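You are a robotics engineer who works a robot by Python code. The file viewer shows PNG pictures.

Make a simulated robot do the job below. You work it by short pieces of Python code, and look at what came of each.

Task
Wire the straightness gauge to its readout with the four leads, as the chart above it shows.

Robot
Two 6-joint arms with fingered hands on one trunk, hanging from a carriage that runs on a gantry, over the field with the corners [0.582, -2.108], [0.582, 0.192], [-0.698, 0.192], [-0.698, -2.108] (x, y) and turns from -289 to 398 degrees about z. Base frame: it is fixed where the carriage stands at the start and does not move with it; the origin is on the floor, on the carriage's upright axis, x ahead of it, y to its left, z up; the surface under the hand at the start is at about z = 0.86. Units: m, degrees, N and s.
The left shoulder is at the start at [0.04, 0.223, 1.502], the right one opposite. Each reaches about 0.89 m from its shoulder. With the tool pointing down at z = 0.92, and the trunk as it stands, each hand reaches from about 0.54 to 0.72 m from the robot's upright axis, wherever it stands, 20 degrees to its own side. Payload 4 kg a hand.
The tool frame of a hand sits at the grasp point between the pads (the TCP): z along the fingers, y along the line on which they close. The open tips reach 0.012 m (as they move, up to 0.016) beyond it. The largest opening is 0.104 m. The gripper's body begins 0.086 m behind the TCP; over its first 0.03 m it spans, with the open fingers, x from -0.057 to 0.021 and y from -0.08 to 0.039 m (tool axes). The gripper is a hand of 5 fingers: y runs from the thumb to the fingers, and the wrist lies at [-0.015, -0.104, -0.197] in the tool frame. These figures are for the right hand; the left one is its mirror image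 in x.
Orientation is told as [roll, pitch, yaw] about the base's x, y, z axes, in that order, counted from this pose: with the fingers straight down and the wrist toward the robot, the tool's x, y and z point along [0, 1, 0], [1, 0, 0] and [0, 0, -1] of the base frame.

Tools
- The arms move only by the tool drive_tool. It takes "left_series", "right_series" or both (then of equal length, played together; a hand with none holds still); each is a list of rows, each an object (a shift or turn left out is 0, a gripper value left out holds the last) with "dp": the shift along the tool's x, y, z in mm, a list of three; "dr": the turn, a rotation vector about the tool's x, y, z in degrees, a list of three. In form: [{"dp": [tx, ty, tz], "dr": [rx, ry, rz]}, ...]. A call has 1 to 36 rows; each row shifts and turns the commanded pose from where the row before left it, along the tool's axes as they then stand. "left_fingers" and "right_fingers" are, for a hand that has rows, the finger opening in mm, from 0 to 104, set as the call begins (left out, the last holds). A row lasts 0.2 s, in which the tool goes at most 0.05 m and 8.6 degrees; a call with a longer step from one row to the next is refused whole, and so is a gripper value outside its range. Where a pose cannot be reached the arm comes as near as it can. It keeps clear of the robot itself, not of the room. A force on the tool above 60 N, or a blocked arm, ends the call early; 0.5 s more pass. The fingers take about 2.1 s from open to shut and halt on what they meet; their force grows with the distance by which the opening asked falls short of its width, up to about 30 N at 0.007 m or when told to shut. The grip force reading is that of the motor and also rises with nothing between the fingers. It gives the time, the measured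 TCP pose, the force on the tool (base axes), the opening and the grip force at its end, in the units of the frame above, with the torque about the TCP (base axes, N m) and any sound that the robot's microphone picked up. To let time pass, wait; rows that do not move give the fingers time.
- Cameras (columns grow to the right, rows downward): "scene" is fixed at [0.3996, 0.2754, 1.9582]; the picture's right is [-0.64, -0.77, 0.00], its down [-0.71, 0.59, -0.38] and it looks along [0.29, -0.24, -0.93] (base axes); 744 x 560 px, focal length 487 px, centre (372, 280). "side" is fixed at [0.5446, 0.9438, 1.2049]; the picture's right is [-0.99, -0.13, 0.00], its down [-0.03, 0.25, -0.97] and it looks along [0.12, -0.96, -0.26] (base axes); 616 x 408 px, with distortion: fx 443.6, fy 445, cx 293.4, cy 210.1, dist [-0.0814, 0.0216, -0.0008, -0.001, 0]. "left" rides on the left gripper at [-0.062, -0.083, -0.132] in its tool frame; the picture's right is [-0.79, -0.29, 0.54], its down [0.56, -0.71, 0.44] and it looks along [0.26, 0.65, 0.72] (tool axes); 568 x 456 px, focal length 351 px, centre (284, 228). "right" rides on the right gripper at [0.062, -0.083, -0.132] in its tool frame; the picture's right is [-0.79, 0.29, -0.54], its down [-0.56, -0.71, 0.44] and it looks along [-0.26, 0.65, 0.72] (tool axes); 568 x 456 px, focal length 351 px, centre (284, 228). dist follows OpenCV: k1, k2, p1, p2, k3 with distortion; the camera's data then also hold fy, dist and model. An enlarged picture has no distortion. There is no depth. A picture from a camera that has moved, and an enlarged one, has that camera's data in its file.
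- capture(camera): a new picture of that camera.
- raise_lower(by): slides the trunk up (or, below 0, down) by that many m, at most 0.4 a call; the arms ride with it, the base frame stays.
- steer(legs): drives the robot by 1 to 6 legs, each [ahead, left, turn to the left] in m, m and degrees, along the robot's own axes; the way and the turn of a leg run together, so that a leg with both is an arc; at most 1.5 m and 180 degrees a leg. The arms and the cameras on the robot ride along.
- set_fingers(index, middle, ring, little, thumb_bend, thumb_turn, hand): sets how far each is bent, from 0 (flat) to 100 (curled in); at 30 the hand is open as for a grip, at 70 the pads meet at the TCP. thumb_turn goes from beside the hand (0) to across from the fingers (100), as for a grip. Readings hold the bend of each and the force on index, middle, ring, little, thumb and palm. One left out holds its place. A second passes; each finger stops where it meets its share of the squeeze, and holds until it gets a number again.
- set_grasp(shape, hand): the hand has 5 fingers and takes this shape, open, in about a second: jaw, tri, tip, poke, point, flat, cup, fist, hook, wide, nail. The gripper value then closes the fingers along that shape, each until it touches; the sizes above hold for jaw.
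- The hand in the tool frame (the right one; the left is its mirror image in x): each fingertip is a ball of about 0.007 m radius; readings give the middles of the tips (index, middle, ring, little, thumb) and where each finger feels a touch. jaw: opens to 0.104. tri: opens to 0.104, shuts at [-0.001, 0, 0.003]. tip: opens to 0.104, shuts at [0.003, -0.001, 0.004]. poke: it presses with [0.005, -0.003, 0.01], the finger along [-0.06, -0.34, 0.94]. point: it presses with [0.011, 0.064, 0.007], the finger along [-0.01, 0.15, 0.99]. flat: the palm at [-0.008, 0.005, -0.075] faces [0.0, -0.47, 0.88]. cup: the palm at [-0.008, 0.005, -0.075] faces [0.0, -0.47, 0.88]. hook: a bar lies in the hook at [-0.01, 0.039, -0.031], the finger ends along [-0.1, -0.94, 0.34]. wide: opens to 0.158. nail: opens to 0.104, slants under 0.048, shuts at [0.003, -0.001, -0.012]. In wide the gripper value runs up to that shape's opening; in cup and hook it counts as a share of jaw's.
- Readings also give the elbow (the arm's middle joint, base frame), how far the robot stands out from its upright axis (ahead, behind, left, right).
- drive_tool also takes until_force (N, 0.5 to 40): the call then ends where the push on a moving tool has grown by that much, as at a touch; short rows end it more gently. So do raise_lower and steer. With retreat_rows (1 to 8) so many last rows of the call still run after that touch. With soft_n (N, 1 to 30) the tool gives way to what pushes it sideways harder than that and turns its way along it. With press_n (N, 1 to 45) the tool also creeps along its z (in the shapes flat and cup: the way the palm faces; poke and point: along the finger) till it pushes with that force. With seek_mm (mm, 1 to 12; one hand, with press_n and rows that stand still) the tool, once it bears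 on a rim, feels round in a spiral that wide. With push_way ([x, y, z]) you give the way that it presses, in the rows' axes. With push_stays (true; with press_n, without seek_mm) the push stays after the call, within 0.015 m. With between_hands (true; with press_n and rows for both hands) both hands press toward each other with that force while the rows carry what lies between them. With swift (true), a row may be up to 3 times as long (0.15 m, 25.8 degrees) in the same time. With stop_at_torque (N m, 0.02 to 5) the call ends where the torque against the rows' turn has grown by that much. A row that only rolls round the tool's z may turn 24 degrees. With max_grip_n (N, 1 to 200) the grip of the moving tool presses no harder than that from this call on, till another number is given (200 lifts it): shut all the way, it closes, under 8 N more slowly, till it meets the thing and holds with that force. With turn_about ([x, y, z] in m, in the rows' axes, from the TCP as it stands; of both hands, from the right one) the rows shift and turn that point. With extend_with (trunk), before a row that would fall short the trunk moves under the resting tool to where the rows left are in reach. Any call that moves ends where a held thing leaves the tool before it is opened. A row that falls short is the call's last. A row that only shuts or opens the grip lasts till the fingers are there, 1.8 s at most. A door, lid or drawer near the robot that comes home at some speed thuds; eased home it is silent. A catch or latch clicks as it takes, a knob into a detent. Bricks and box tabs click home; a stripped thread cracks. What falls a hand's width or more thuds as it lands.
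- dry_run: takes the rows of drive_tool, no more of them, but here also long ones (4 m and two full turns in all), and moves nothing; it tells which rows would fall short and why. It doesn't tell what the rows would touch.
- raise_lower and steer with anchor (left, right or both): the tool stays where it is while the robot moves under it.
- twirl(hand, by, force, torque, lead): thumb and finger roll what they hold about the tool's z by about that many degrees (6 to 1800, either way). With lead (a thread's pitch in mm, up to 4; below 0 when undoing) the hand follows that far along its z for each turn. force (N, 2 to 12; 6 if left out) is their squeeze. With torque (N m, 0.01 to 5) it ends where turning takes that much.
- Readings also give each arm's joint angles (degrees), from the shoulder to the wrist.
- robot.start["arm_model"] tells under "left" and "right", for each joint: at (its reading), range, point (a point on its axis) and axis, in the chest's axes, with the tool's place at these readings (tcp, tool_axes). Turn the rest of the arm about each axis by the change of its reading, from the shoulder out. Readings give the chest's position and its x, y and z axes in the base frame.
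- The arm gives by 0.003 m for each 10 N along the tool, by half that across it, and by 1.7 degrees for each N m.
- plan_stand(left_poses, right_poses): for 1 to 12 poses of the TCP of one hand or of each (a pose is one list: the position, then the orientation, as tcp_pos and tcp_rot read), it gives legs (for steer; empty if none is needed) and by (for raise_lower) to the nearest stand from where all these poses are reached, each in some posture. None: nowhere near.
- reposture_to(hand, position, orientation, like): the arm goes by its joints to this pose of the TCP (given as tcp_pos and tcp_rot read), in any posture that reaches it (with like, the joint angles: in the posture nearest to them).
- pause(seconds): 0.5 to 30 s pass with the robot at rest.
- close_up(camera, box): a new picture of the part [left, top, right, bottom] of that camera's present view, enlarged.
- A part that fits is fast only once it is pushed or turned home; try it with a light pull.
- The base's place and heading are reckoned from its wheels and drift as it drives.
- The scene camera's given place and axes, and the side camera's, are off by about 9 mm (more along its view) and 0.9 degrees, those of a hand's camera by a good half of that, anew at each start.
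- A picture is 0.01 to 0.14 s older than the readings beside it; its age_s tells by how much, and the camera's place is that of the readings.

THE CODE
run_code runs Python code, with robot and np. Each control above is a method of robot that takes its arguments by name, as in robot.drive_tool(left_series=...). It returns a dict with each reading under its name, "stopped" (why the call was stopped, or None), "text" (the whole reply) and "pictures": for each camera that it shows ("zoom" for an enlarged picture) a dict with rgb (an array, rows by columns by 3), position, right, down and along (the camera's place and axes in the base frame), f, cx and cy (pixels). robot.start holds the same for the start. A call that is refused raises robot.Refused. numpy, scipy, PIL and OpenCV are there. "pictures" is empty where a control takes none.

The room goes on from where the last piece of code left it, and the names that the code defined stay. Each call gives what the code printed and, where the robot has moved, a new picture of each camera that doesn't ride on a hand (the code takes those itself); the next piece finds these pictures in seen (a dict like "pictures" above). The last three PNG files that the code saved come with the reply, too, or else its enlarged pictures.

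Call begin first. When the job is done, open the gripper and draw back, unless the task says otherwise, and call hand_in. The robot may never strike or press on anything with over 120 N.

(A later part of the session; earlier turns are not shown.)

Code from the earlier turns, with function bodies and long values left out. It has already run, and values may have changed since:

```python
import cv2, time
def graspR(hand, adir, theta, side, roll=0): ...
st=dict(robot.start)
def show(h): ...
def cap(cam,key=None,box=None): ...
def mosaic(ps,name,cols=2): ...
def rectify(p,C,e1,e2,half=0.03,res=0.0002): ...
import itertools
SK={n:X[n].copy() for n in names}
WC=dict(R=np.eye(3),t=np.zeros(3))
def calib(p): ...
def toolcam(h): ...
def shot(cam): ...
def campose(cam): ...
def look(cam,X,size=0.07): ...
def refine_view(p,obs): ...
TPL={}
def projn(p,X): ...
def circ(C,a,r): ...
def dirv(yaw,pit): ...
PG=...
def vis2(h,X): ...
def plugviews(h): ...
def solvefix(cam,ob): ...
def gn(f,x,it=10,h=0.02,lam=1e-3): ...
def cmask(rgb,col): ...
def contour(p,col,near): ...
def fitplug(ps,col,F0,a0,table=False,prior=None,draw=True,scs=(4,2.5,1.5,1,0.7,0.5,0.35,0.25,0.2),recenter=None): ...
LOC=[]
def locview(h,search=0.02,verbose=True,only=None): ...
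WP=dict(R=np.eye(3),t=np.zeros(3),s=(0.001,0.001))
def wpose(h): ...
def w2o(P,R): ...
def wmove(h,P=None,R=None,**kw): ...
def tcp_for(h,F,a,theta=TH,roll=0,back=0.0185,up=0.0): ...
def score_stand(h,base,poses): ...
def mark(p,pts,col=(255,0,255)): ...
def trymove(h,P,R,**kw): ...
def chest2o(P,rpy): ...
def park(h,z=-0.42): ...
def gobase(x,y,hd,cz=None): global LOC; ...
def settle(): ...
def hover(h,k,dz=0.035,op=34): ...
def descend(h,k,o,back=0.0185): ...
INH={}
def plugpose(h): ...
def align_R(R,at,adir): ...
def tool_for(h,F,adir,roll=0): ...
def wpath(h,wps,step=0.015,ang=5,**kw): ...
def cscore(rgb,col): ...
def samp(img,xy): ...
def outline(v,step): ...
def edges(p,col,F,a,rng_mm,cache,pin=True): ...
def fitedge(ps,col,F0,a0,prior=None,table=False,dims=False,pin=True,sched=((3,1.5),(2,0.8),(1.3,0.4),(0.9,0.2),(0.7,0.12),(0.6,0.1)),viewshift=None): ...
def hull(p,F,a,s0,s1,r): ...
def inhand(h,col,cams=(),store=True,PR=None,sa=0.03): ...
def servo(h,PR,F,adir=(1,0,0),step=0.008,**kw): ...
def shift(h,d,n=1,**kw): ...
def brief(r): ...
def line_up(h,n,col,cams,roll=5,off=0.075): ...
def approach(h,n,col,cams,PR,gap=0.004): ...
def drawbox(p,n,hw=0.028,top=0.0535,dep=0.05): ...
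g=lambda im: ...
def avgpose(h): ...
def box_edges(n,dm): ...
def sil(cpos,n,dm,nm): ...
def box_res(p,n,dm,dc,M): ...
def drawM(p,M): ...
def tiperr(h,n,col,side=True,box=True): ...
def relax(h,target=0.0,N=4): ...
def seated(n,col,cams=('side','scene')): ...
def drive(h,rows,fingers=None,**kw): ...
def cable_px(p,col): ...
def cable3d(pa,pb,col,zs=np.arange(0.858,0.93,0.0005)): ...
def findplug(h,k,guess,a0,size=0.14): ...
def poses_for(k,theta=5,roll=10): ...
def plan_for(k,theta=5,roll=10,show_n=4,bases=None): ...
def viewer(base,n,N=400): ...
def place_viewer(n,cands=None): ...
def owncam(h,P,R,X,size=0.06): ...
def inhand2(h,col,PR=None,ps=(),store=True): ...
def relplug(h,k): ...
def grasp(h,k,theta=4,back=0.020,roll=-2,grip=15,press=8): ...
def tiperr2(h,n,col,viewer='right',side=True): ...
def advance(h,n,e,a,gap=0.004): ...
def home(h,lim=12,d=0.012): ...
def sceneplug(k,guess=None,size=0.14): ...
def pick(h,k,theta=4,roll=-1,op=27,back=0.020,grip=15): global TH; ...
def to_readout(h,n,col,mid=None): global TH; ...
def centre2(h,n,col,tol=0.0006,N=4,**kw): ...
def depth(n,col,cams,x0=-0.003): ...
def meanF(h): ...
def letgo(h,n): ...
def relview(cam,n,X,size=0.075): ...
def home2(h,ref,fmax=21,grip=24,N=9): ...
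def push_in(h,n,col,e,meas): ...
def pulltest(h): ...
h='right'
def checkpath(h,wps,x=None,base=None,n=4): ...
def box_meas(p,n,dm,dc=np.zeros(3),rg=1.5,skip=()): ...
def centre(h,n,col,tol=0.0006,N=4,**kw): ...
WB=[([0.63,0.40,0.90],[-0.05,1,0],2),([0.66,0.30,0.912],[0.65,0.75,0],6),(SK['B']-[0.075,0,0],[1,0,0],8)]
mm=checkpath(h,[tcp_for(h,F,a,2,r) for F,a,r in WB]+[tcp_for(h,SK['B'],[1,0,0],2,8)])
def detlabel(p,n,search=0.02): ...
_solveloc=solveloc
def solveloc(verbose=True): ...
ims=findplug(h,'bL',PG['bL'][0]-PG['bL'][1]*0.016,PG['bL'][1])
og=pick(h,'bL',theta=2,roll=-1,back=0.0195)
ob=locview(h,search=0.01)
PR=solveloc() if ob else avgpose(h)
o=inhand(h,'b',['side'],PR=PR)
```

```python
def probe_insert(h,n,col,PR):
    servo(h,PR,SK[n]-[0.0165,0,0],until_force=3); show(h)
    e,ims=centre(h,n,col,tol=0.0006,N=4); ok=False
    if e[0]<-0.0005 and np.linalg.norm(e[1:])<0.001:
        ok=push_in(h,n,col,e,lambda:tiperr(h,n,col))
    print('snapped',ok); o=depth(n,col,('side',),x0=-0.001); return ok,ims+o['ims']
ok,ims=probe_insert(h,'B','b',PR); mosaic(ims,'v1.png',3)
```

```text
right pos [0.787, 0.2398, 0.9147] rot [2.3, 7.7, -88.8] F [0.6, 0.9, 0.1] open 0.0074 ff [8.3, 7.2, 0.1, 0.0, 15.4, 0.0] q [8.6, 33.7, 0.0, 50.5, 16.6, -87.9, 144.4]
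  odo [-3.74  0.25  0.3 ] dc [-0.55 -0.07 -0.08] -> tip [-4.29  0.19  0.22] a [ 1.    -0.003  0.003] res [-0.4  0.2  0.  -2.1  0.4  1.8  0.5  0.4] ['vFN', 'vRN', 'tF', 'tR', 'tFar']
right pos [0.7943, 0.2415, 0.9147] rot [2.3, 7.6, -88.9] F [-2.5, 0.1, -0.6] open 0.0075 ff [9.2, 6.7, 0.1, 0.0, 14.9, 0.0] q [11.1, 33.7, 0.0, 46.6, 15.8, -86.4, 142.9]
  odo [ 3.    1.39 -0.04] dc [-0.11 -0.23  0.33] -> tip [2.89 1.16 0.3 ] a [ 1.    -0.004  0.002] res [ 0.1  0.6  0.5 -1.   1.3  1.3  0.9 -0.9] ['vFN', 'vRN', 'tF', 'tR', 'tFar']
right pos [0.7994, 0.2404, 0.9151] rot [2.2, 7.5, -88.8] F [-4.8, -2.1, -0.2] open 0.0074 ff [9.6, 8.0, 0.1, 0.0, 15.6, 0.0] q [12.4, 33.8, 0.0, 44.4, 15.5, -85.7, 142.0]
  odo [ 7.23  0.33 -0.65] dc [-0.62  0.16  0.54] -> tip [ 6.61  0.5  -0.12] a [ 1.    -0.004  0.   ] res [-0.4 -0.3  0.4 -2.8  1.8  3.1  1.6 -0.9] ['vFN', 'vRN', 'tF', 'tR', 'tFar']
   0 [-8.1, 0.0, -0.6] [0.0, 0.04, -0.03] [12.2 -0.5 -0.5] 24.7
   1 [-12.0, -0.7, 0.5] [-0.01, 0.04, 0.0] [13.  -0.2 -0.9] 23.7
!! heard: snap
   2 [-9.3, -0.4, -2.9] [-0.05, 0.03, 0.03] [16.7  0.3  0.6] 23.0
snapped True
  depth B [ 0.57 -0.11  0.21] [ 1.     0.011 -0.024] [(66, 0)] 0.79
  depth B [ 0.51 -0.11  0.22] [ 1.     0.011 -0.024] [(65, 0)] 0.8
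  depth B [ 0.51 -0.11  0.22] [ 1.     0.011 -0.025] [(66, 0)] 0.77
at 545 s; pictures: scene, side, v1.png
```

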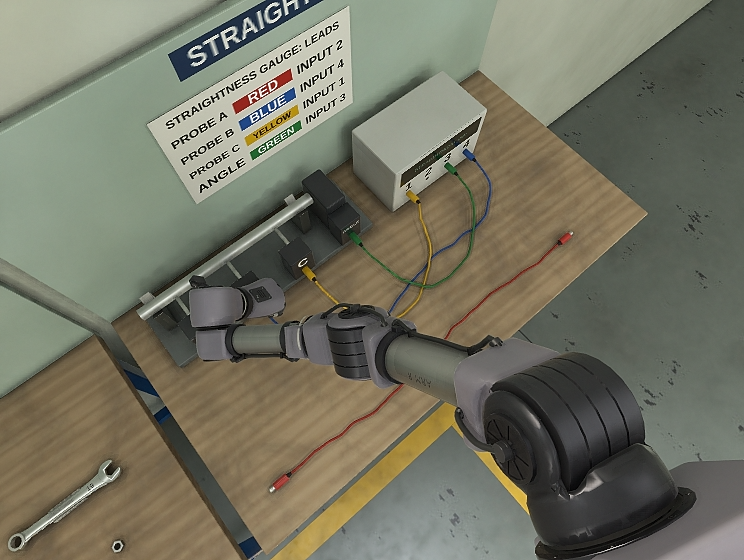

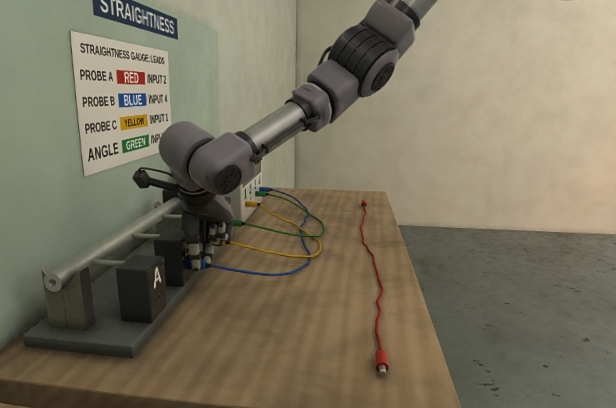

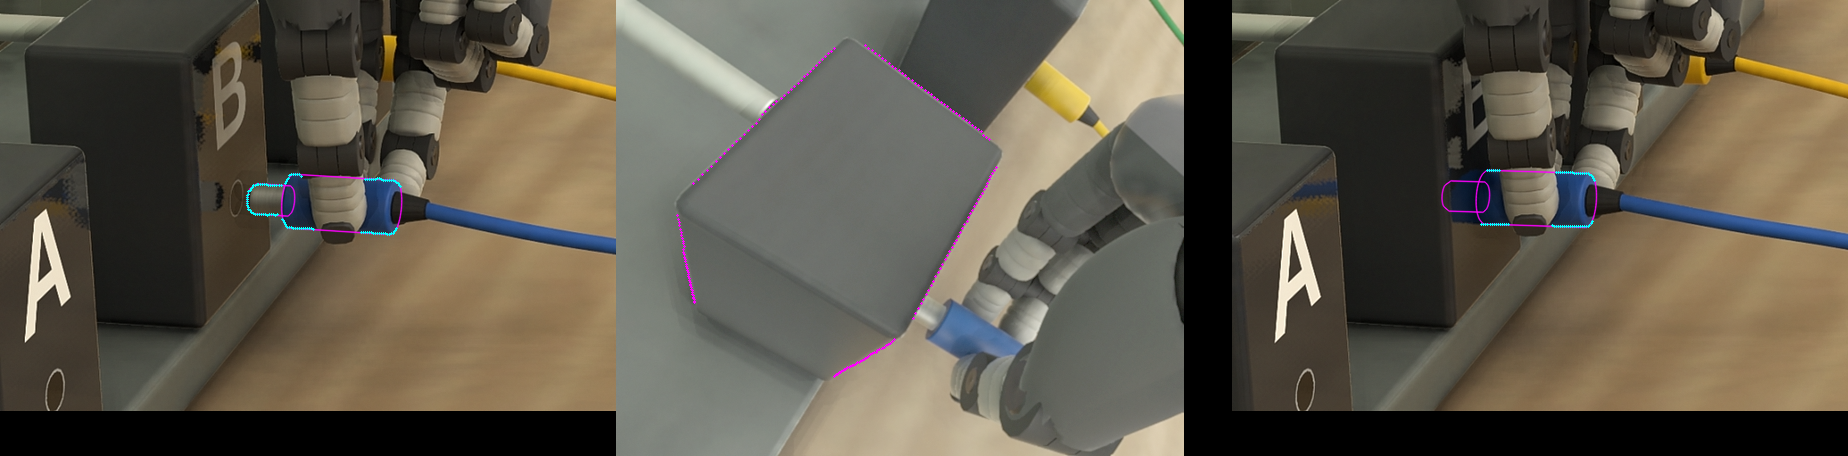

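```python
pulltest(h); letgo(h,'B')
o=depth('B','b',('side',),x0=-0.001); ims=o['ims']
wp=[([0.72,0.28,0.995],graspR(h,[0.8,0.6,0],2,1,10)),([0.62,0.33,1.02],graspR(h,[0.3,0.9,0],2,1,5))]
print(checkpath(h,[wpose(h)]+wp))
try: wpath(h,wp,step=0.025,ang=6)
except RuntimeError as ex: print(ex)
F,a=PG['rL']; pk=tcp_for(h,F,a,2,-1); PK=[(pk[0]+[0,0,0.07],pk[1]),pk]
def best(poses,bases,n=4):
    res=[]
    for b in bases:
        mm,xs=score_stand(h,b,poses); res.append((round(float(mm),1),b,[x.round(0).tolist() for x in (xs[0],xs[-1])]))
    res.sort(key=lambda a:-a[0])
    for r in res[:n]: print(r)
    return res
print('pick'); r1=best(PK,list(itertools.product((-0.15,-0.1,-0.05,0,0.05,0.1),(0.175,),(1.5,1.55),(50,60,70,80))))
for roll in (8,16):
    ins=tcp_for(h,SK['A'],[1,0,0],2,roll); INS=[(ins[0]-[0.075,0,0],ins[1]),ins,(ins[0]+[-0.03,0,0.06],ins[1])]
    print('ins',roll); r2=best(INS,list(itertools.product((0.05,0.1,0.15,0.2,0.25),(0.175,),(1.46,1.5,1.55),(50,60,70,80))))
    print('both',roll); r3=best(PK+INS,list(itertools.product((0.03,0.06,0.09,0.12),(0.175,),(1.46,1.5,1.55),(70,75,80,85,90))),3)
mosaic(ims,'v1.png',1)
```

```text
pull [ 2.88    0.0477 -1.93  ] [0.802, 0.2407, 0.9168]
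right pos [0.8033, 0.2419, 0.9125] rot [2.5, 7.6, -88.7] F [-0.3, 0.1, 0.0] open 0.028 ff [0.0, 0.0, 0.0, 0.0, 0.0, 0.0] q [13.3, 33.9, 0.0, 42.8, 15.0, -84.8, 141.4]
  depth B [ 0.27  0.   -0.09] [1.    0.001 0.005] [(116, 0)] 0.9
  depth B [ 0.27 -0.   -0.09] [1.    0.001 0.005] [(116, 0)] 0.91
  depth B [ 0.26  0.   -0.08] [ 1.    -0.     0.005] [(116, 0)] 0.88
   [0.757 0.24  0.994] [  -7.   43.   83.   30. -104.  157.] 11.0
   [0.72  0.28  0.995] [-13.  38.  95.  16. -96. 130.] 18.6
   [0.62 0.33 1.02] [-16.  20. 109. -13. -94.  97.] 20.8
11.045955342368302
pick
(45.2, (-0.15, 0.175, 1.5, 80), [[-9.0, 31.0, 83.0, -8.0, -68.0, 90.0], [-3.0, 25.0, 65.0, -15.0, -55.0, 92.0]])
(42.5, (-0.1, 0.175, 1.5, 80), [[-12.0, 26.0, 89.0, -13.0, -72.0, 91.0], [-7.0, 21.0, 72.0, -20.0, -60.0, 94.0]])
(39.8, (-0.1, 0.175, 1.55, 80), [[-9.0, 22.0, 78.0, -18.0, -64.0, 93.0], [-2.0, 18.0, 57.0, -26.0, -50.0, 99.0]])
(39.0, (-0.15, 0.175, 1.5, 70), [[5.0, 19.0, 75.0, -18.0, -66.0, 77.0], [9.0, 16.0, 56.0, -24.0, -52.0, 83.0]])
ins 8
(11.5, (0.15, 0.175, 1.55, 80), [[6.0, 25.0, 61.0, 14.0, -96.0, 160.0], [5.0, 33.0, 69.0, 21.0, -104.0, 159.0]])
(8.5, (0.1, 0.175, 1.5, 80), [[7.0, 32.0, 64.0, 20.0, -101.0, 158.0], [8.0, 40.0, 68.0, 26.0, -107.0, 156.0]])
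(8.4, (0.25, 0.175, 1.55, 60), [[18.0, -3.0, 54.0, -17.0, -97.0, 154.0], [19.0, 2.0, 63.0, -15.0, -107.0, 149.0]])
(7.6, (0.2, 0.175, 1.55, 70), [[13.0, 11.0, 59.0, -3.0, -99.0, 156.0], [14.0, 17.0, 67.0, 2.0, -107.0, 153.0]])
both 8
(10.2, (0.06, 0.175, 1.46, 85), [[-21.0, 6.0, 111.0, -32.0, -87.0, 89.0], [-1.0, 53.0, 70.0, 43.0, -104.0, 160.0]])
(9.9, (0.09, 0.175, 1.5, 85), [[-21.0, -0.0, 103.0, -38.0, -80.0, 92.0], [-2.0, 48.0, 71.0, 39.0, -102.0, 161.0]])
(8.6, (0.09, 0.175, 1.5, 80), [[-17.0, -4.0, 100.0, -42.0, -77.0, 87.0], [10.0, 40.0, 65.0, 25.0, -105.0, 154.0]])
ins 16
(15.8, (0.15, 0.175, 1.55, 70), [[13.0, 17.0, 59.0, 6.0, -91.0, 153.0], [14.0, 23.0, 66.0, 11.0, -99.0, 151.0]])
(14.5, (0.2, 0.175, 1.55, 60), [[18.0, 4.0, 57.0, -9.0, -91.0, 150.0], [20.0, 8.0, 64.0, -5.0, -100.0, 147.0]])
(13.8, (0.05, 0.175, 1.46, 80), [[2.0, 42.0, 71.0, 34.0, -97.0, 158.0], [5.0, 50.0, 70.0, 40.0, -100.0, 156.0]])
(12.0, (0.1, 0.175, 1.5, 70), [[15.0, 23.0, 62.0, 11.0, -97.0, 150.0], [19.0, 29.0, 64.0, 15.0, -103.0, 148.0]])
both 16
(12.0, (0.06, 0.175, 1.46, 80), [[-16.0, 1.0, 108.0, -36.0, -84.0, 83.0], [3.0, 50.0, 74.0, 41.0, -101.0, 158.0]])
(11.0, (0.03, 0.175, 1.46, 85), [[-21.0, 13.0, 110.0, -26.0, -87.0, 92.0], [-6.0, 59.0, 69.0, 53.0, -93.0, 158.0]])
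(10.5, (0.06, 0.175, 1.5, 85), [[-20.0, 6.0, 103.0, -33.0, -80.0, 93.0], [-6.0, 53.0, 70.0, 48.0, -91.0, 160.0]])
at 558 s; pictures: scene, side, v1.png
```

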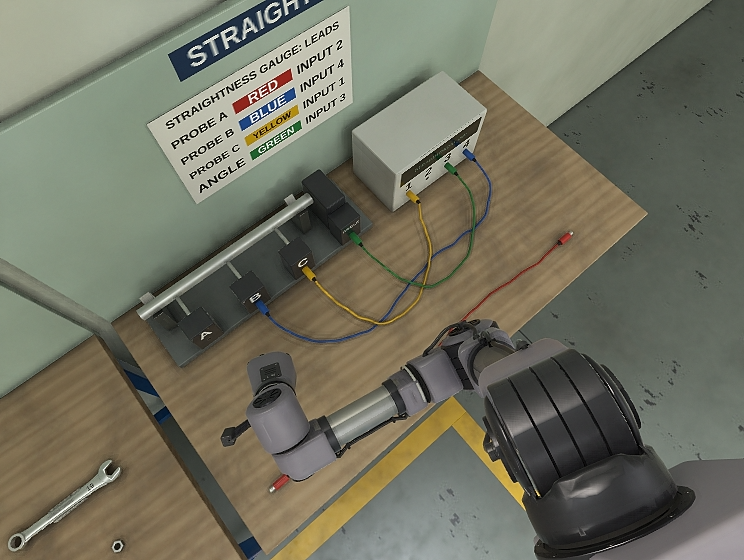

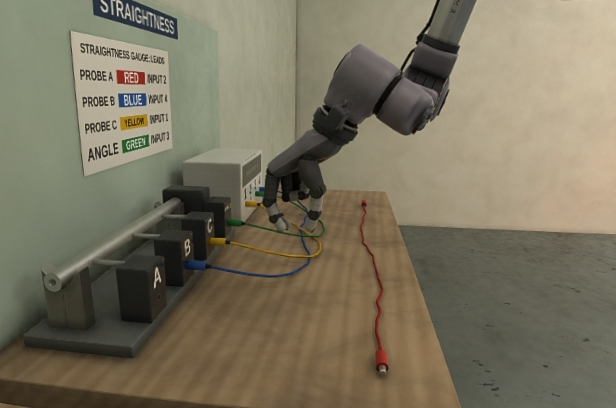

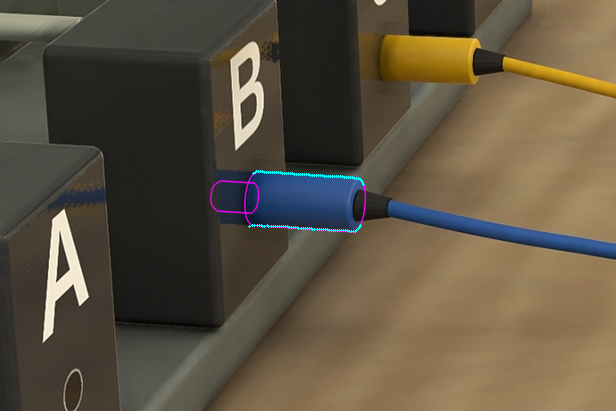

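```python
gobase(-0.03,0.172,75,1.53)
for P,R in [([0.58,0.33,1.02],graspR(h,[0.4,0.9,0],2,1,5)),([0.52,0.40,1.0],graspR(h,[0.2,1,0],2,1))]:
    if trymove(h,P,R):
        settle()
        if locview(h,search=0.012): solveloc()
ims=findplug(h,'rL',PG['rL'][0]-PG['rL'][1]*0.016,PG['rL'][1])
assert np.linalg.norm(PG['rL'][0]-[0.491,0.445,0.868])<0.006
og=pick(h,'rL',theta=2,roll=-1,back=0.0195); TH=1.5
ins=tcp_for(h,SK['A'],[1,0,0],2,14)
for b in [(0.12,0.175,1.53,75),(0.14,0.175,1.53,75),(0.14,0.175,1.55,75)]:
    print(b,checkpath(h,[tcp_for(h,[0.68,0.40,0.90],[0.5,0.85,0],2,6),(ins[0]-[0.075,0,0],ins[1]),ins,(ins[0]+[-0.045,0,0.08],ins[1])],base=b))
mosaic(og['ims']+[look('side',og['F'],0.06)],'v1.png')
```

```text
clock: 560.1
base [-0.0271, 0.1728, 74.7] [-0.029, 0.1708, 1.5292]
loc right {'Al': [0.8, -1.9], 'A': [0.8, -2.2], 'Bl': [0.1, -2.1]}
base err mm [ 1.6385 -1.7857] deg 0.05653564751498472 res 0.31 last view [ 0.01 -0.01  0.66]
loc right {'Al': [-1.0, 0.7], 'A': [-1.1, 0.8]}
base err mm [ 1.4574 -1.4144] deg 0.06980692972629779 res 0.27 last view [-0.15  0.46 -0.36]
found rL [0.4921 0.4435 0.868 ] [0.0007 1.     0.    ] 0.95 [(126, 51)]
  rel err [  0.4   2.1 -25.1] 0.3 0.91
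  rel err [-0.2 -0.6  0.4] 0.5 0.89
STOPPED: stopped in row 8 (right hand): the force on the tool changed by as much as was asked; the commanded pose now lies on the row's line, as far along as the tool got
right pos [0.4909, 0.426, 0.8716] rot [1.5, -1.0, 0.0] F [-0.3, -1.0, -0.1] open 0.0278 ff [0.0, 0.1, 0.1, 0.0, 0.6, 0.0] q [-2.8, 7.8, 0.0, 67.4, -34.3, -57.9, 93.3]
right pos [0.4914, 0.4252, 0.874] rot [1.5, -1.1, 0.0] F [0.0, 0.1, 0.6] open 0.0127 ff [1.5, 2.5, 0.0, 0.1, 3.9, 0.1] q [-3.0, 7.9, 0.0, 67.8, -34.1, -58.1, 93.2]
[[0.0076, 0.0127, 0.0043], [-0.01, 0.012, 0.0045], [-0.0259, -0.0073, -0.0591], [-0.0414, -0.0101, -0.0651], [0.0001, -0.0148, 0.0034]]
right pos [0.4926, 0.4265, 0.8708] rot [1.7, -1.0, 0.0] F [-1.1, -1.6, 8.3] open 0.0133 ff [2.1, 2.8, 0.0, 0.0, 7.9, 0.1] q [-2.8, 7.9, 0.0, 67.2, -34.3, -57.7, 93.4]
right pos [0.4926, 0.4267, 0.8709] rot [1.6, -1.0, 0.0] F [-1.2, -1.4, 8.2] open 0.0113 ff [6.8, 7.3, 0.0, 0.0, 15.7, 0.1] q [-2.8, 7.9, 0.0, 67.2, -34.3, -57.7, 93.4]
[[0.0061, 0.0117, 0.0041], [-0.01, 0.0107, 0.004], [-0.0274, -0.0047, -0.0643], [-0.0427, -0.0067, -0.0697], [0.0003, -0.0133, 0.0029]]
inhand [19.  -0.5  5.2] [1.    0.03  0.009] 0.84 [(86, 42)] axis beyond tips [1.0, 0.9, 2.1] middle from front 29.0
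right pos [0.4903, 0.4255, 0.8767] rot [1.5, -1.0, 0.1] F [0.6, -1.1, -0.3] open 0.0106 ff [6.3, 6.9, 0.0, 0.0, 13.2, 0.1] q [-3.2, 7.8, 0.0, 68.9, -33.9, -58.8, 92.6]
inhand [19.2 -0.3  5.6] [0.999 0.035 0.005] 0.91 [(86, 43)] axis beyond tips [1.1, 1.5, 2.6] middle from front 29.2
   [0.671 0.384 0.903] [ -3.  15.  76. -16. -80. 110.] 35.0
   [0.728 0.371 0.914] [  9.  25.  62.  14. -94. 155.] 16.7
   [0.803 0.371 0.914] [ 25.  28.  34.  12. -82. 145.] 18.9
   [0.758 0.371 0.994] [   8.   33.   76.   22. -106.  157.] 9.0
(0.12, 0.175, 1.53, 75) 8.995048136520282
   [0.671 0.384 0.903] [ -4.  12.  78. -18. -81. 110.] 33.8
   [0.728 0.371 0.914] [  7.  24.  67.  13. -96. 157.] 14.6
   [0.803 0.371 0.914] [ 19.  28.  45.  14. -87. 148.] 23.8
   [0.758 0.371 0.994] [   5.   32.   80.   22. -108.  159.] 7.2
(0.14, 0.175, 1.53, 75) 7.187887735363532
   [0.671 0.384 0.903] [ -3.  12.  73. -19. -77. 112.] 34.7
   [0.728 0.371 0.914] [  9.  22.  61.  12. -92. 156.] 15.7
   [0.803 0.371 0.914] [ 24.  26.  34.  11. -81. 147.] 19.2
   [0.758 0.371 0.994] [   6.   30.   76.   20. -105.  158.] 10.4
(0.14, 0.175, 1.55, 75) 10.43694696581774
at 576 s; pictures: scene, side, v1.png
```

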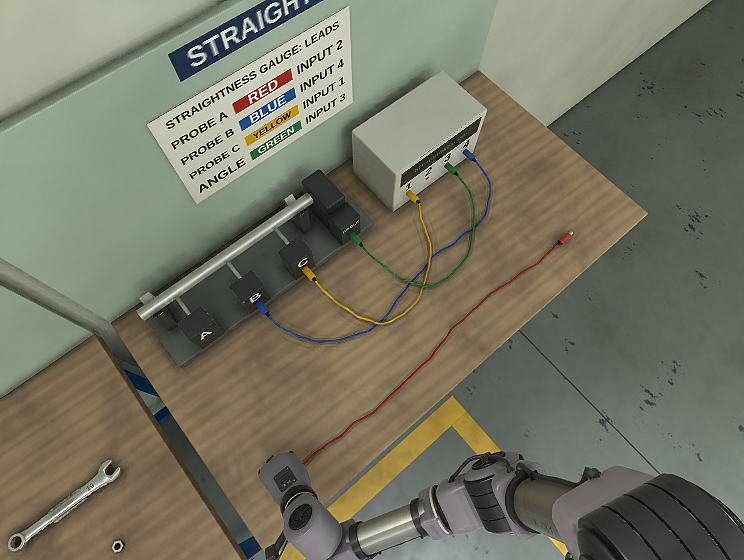

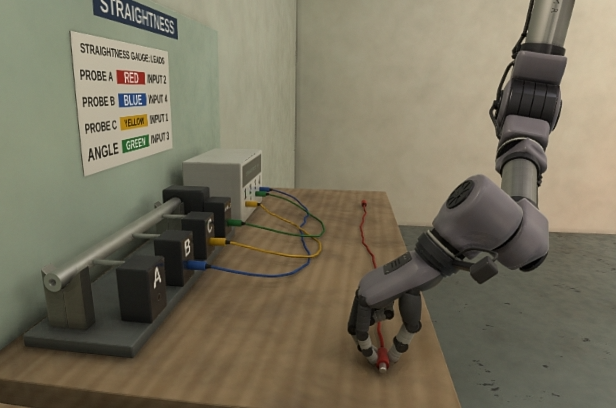

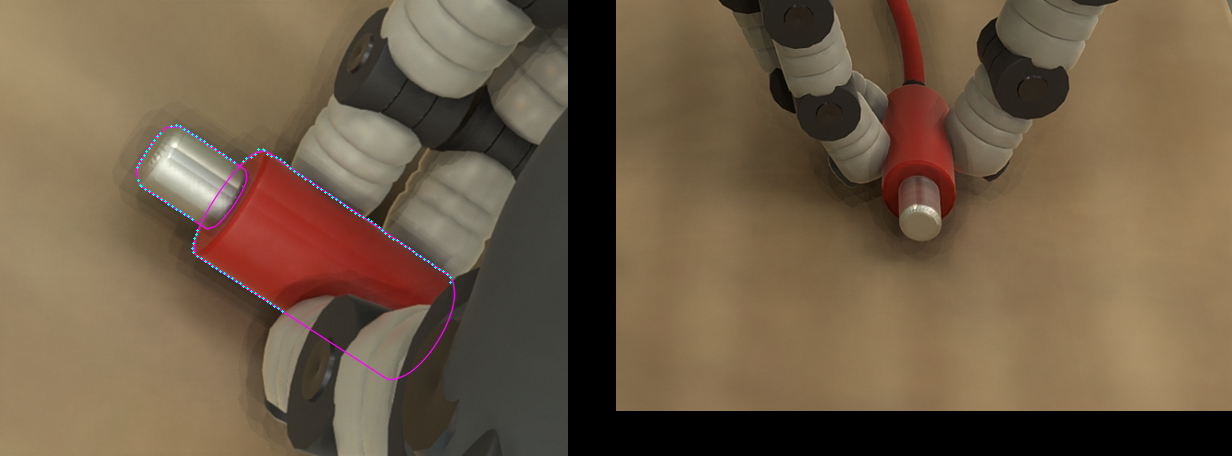

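```python
show('right'); show('left')
print(INH, PG['rR'], PG['rL'], h)
```

```text
right pos [0.4903, 0.4255, 0.8767] rot [1.5, -1.0, 0.1] F [0.6, -1.1, -0.3] open 0.0106 ff [6.3, 6.9, 0.0, 0.0, 13.2, 0.1] q [-3.2, 7.8, 0.0, 68.9, -33.9, -58.8, 92.6]
left pos [-0.1714, 0.7049, 1.1096] rot [0.1, -9.9, 74.9] F [-0.2, -0.4, -0.9] open 0.028 ff [0.1, 0.0, 0.0, 0.1, 0.0, 0.0] q [-3.8, 1.8, 0.0, 118.3, 1.1, -67.6, 1.0]
{'right': (array([ 0.0192, -0.0003,  0.0056]), array([0.9994, 0.0355, 0.0048])), 'left': (array([-0.0202, -0.0003,  0.0073]), array([-0.9979,  0.0075,  0.0642]))} (array([ 0.4909, -0.4555,  0.868 ]), array([-0.002, -1.   , -0.   ])) (array([0.4917, 0.4445, 0.868 ]), array([-0.0004,  1.    ,  0.    ])) right
at 576 s; pictures: none, as the robot has not moved
```

```python
h='right'
shift(h,[0,0,0.028],3); show(h)
p1=cap('scene'); p2=cap('side'); p3=cap('right')
mosaic([p1,p2,p3],'v1.png',2)
```

```text
right pos [0.491, 0.424, 0.9049] rot [1.5, -1.0, 0.1] F [0.2, -0.7, 0.1] open 0.0106 ff [6.3, 6.9, 0.0, 0.0, 13.1, 0.0] q [-5.2, 8.4, 0.0, 76.6, -31.6, -63.7, 89.2]
at 578 s; pictures: scene, side, v1.png
```

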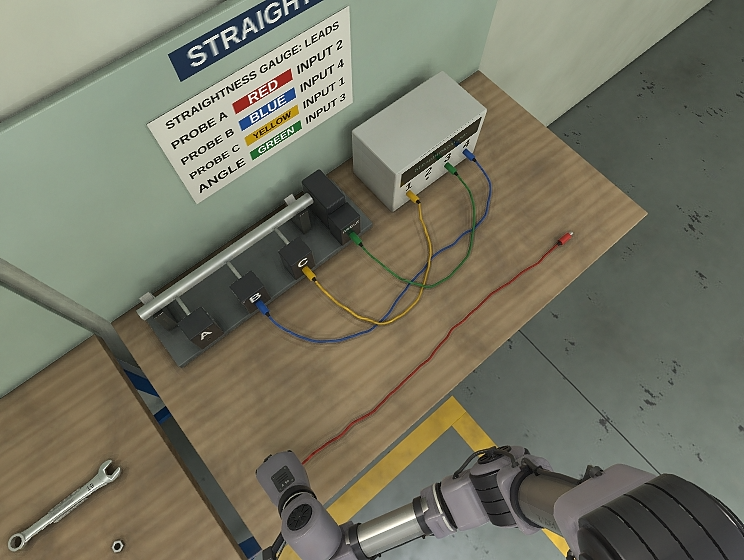

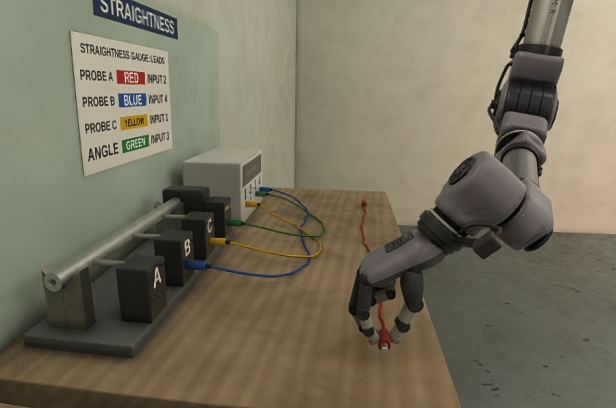

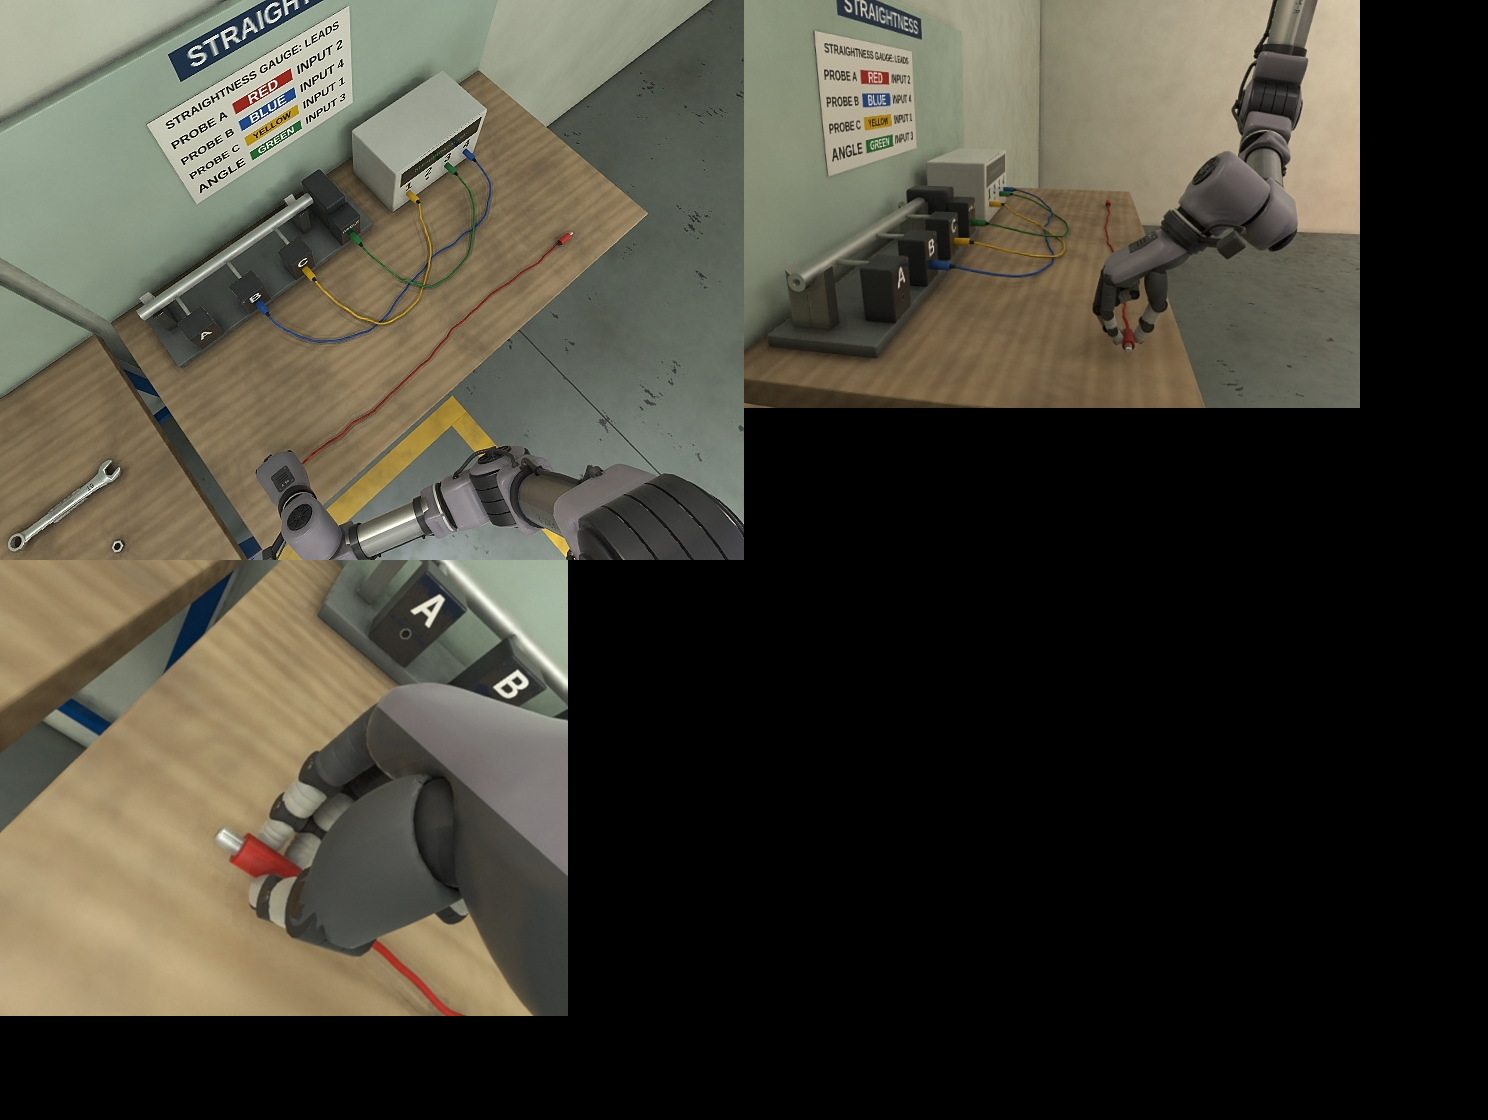

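```python
gobase(0.13,0.172,75); show(h)
wps=[tool_for(h,[0.68,0.40,0.905],[0.5,0.85,0],6), tool_for(h,SK['A']-[0.075,0,0],[1,0,0],14)]
print(checkpath(h,[wpose(h)]+wps+[tool_for(h,SK['A']+[0.003,0,0],[1,0,0],14)]))
```

```text
clock: 579.2
base [0.1275, 0.1723, 74.6] [0.1263, 0.1703, 1.5291]
right pos [0.6472, 0.4229, 0.9057] rot [1.5, -1.0, -0.2] F [0.4, -0.2, 0.2] open 0.0107 ff [6.1, 7.6, 0.0, 0.0, 13.9, 0.0] q [-5.1, 8.4, 0.0, 76.6, -31.6, -63.8, 89.2]
   [0.648 0.422 0.906] [ -5.   8.  77. -32. -64.  89.] 31.4
   [0.672 0.383 0.91 ] [ -2.  14.  77. -17. -82. 106.] 33.2
   [0.727 0.37  0.915] [ 10.  24.  63.  13. -95. 153.] 19.1
   [0.805 0.37  0.915] [ 25.  28.  35.  12. -83. 142.] 20.1
18.442038016297133
at 579 s; pictures: scene, side
```

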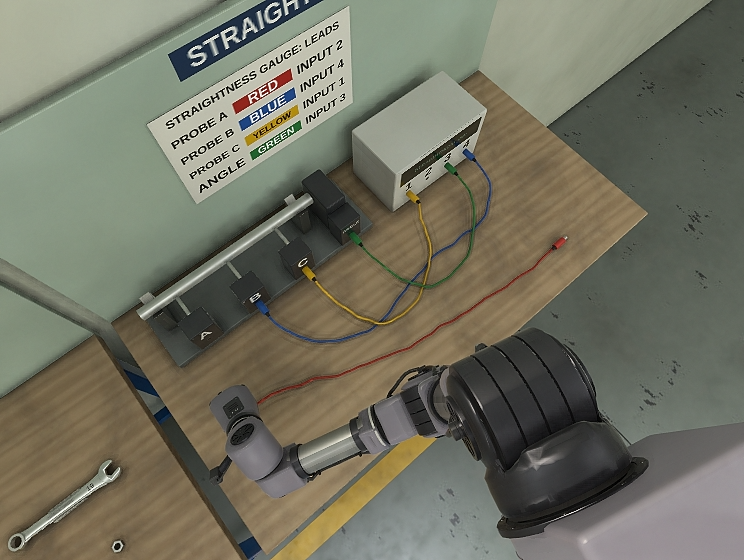

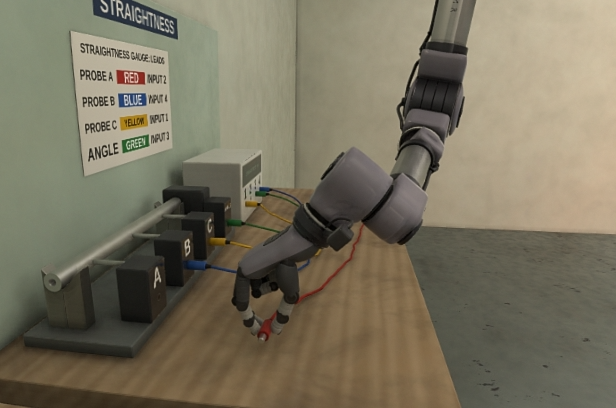

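```python
wpath(h,wps,step=0.012); settle(); show(h)
ob=locview(h,search=0.01)
PR=solveloc() if ob else avgpose(h)
o=inhand(h,'r',['side'],PR=PR)
mosaic(o['ims']+[cap('right')],'v1.png',3)
```

```text
right pos [0.7277, 0.3704, 0.915] rot [0.8, 14.0, -88.0] F [-0.7, -0.6, 0.3] open 0.0111 ff [6.8, 7.3, 0.0, 0.0, 14.2, 0.1] q [9.6, 24.0, 0.0, 63.3, 13.2, -95.3, 153.0]
loc right {'Al': [2.4, 4.9], 'A': [2.1, 5.5]}
base err mm [-1.5249 -0.5374] deg -0.008250077394590563 res 0.75 last view [-0.01 -0.   -0.04]
tool [19.4902 -0.0047  6.2643] [0.9967 0.0651 0.0488] 0.71 [(77, 4), (77, 26)] [-0.0138 -0.0092]
  world F [0.7462 0.3714 0.9094] a [ 0.9986 -0.02   -0.0493] tip [0.7581 0.3712 0.9088]
at 585 s; pictures: scene, side, v1.png
```

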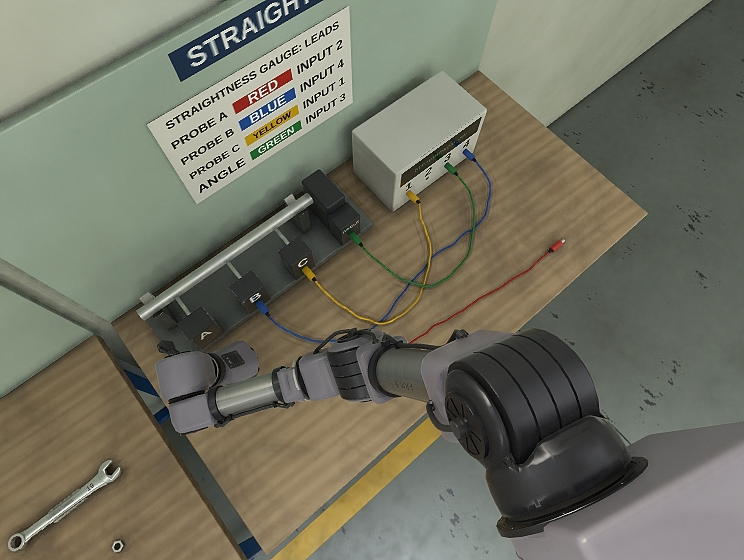

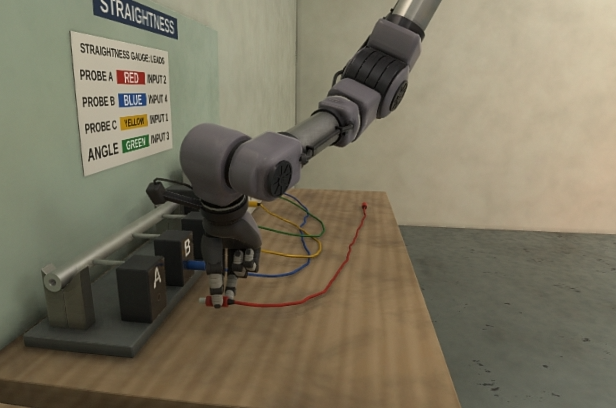

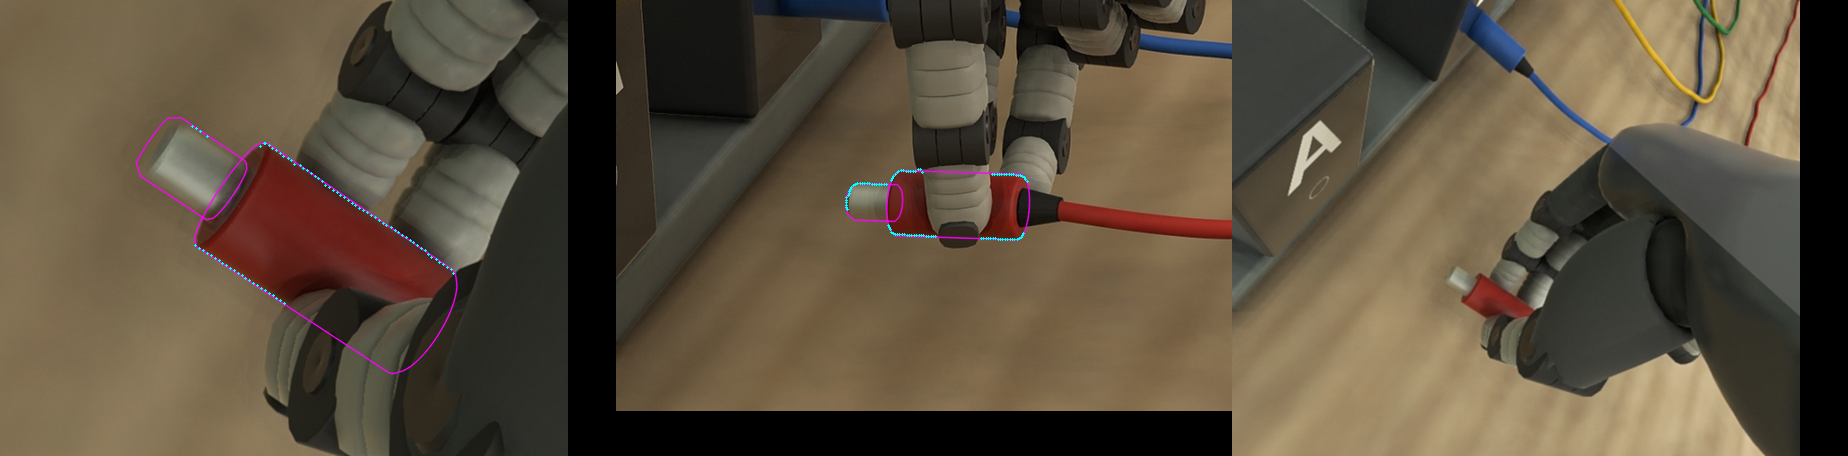

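```python
o=inhand(h,'r',['side'],PR=PR)
o2=inhand(h,'r',[],PR=PR,store=False)
mosaic(o['ims']+o2['ims'],'v1.png',3)
```

```text
tool [19.488   0.0106  6.3278] [0.9965 0.0658 0.0519] 0.73 [(76, 5), (77, 26)] [-0.0144 -0.0095]
  world F [0.7461 0.3714 0.9093] a [ 0.9984 -0.02   -0.0524] tip [0.7581 0.3712 0.9087]
tool [16.8895  0.737   7.7975] [0.9965 0.0638 0.0539] 0.91 [(75, 21)] [-0.001]
  world F [0.7436 0.371  0.9077] a [ 0.9984 -0.0175 -0.0538] tip [0.7556 0.3708 0.907 ]
at 585 s; pictures: v1.png
```

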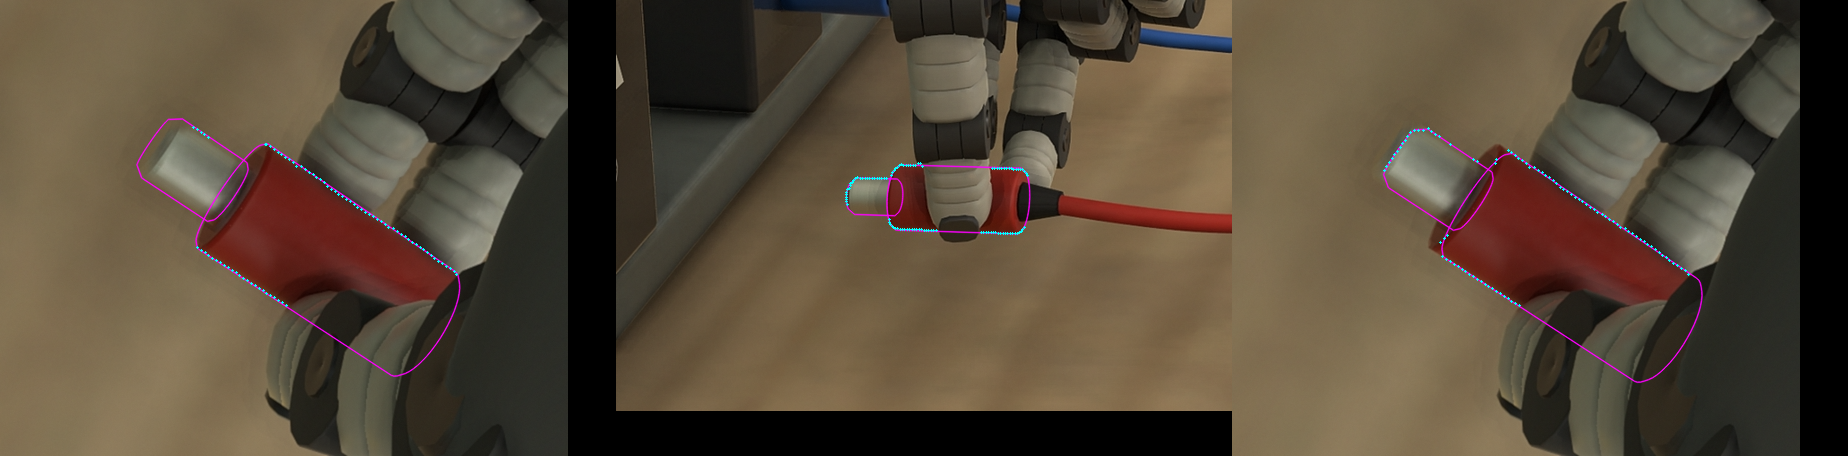

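```python
ok,ims=probe_insert(h,'A','r',PR)
show(h)
mosaic(ims+[cap('right')],'v1.png',2)
```

```text
right pos [0.7849, 0.3702, 0.9154] rot [4.0, 13.9, -86.2] F [0.3, -0.3, -0.4] open 0.0111 ff [6.8, 7.3, 0.0, 0.0, 14.1, 0.1] q [16.8, 26.5, 0.0, 49.6, 10.5, -87.3, 147.8]
  odo [-5.88 -1.03  0.05] dc [0.51 1.17 1.44] -> tip [-5.37  0.14  1.49] a [ 1.    -0.001  0.002] res [-0.3  0.9 -0.7 -0.7  1.1 -0.4  0.2 -0.8] ['vFN', 'vRN', 'tF', 'tR', 'tFar']
  odo [-5.62 -0.7  -0.95] dc [0.55 1.28 0.27] -> tip [-5.08  0.59 -0.67] a [ 1.    -0.001  0.004] res [-0.6  0.8  0.  -1.3  1.4  0.7  0.5 -0.5] ['vFN', 'vRN', 'tF', 'tR', 'tFar']
  odo [-3.81 -1.59 -0.24] dc [-0.33  1.14  0.12] -> tip [-4.14 -0.45 -0.12] a [1.    0.    0.002] res [-0.2  0.5 -0.9 -1.5  0.7  0.4  0.1  0.2] ['vFN', 'vRN', 'tF', 'tR', 'tFar']
right pos [0.7942, 0.3691, 0.9135] rot [3.9, 13.8, -86.2] F [-2.1, -1.1, -1.4] open 0.0112 ff [6.9, 7.9, 0.0, 0.1, 13.6, 0.0] q [19.1, 26.8, 0.0, 45.3, 10.2, -85.4, 146.5]
  odo [ 3.17 -1.51 -1.06] dc [0.2  0.9  0.42] -> tip [ 3.37 -0.61 -0.64] a [ 1.    -0.002  0.   ] res [-0.8 -0.1  0.1 -3.3  1.1  2.7  1.1  0.2] ['vFN', 'vRN', 'tF', 'tR', 'tFar']
right pos [0.7987, 0.3699, 0.914] rot [3.8, 13.9, -86.4] F [-7.2, -0.4, -1.7] open 0.0113 ff [7.1, 7.4, 0.0, 0.0, 13.2, 0.1] q [20.3, 27.0, 0.0, 43.2, 10.1, -84.6, 145.7]
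  odo [ 7.32 -1.36 -1.43] dc [-0.04  0.91  0.64] -> tip [ 7.28 -0.45 -0.79] a [ 1.    -0.004 -0.002] res [-0.7 -0.1  0.3 -2.7  1.4  2.7  1.4 -0.4] ['vFN', 'vRN', 'tF', 'tR', 'tFar']
   0 [-8.2, -0.9, -0.3] [0.0, 0.05, 0.01] [12.4 -0.3 -0.5] 22.0
   1 [-10.8, -1.8, 0.6] [-0.04, 0.02, 0.0] [12.9 -1.  -0.6] 22.0
!! heard: snap
   2 [-9.5, -1.0, -3.0] [-0.02, 0.11, 0.01] [16.9 -0.6  1. ] 21.2
snapped True
  depth A [ 0.25 -0.12  0.17] [ 1.     0.012 -0.022] [(69, 0)] 0.59
  depth A [ 0.26 -0.12  0.17] [ 1.     0.013 -0.022] [(70, 0)] 0.57
  depth A [ 2.04 -0.09  0.13] [ 1.     0.013 -0.023] [(60, 0)] 0.52
right pos [0.8032, 0.3693, 0.9162] rot [3.6, 13.9, -86.2] F [-9.5, -1.0, -3.0] open 0.0094 ff [10.7, 11.4, 0.1, 0.0, 21.2, 0.0] q [21.8, 27.5, 0.0, 40.7, 10.2, -83.8, 144.6]
at 596 s; pictures: scene, side, v1.png
```

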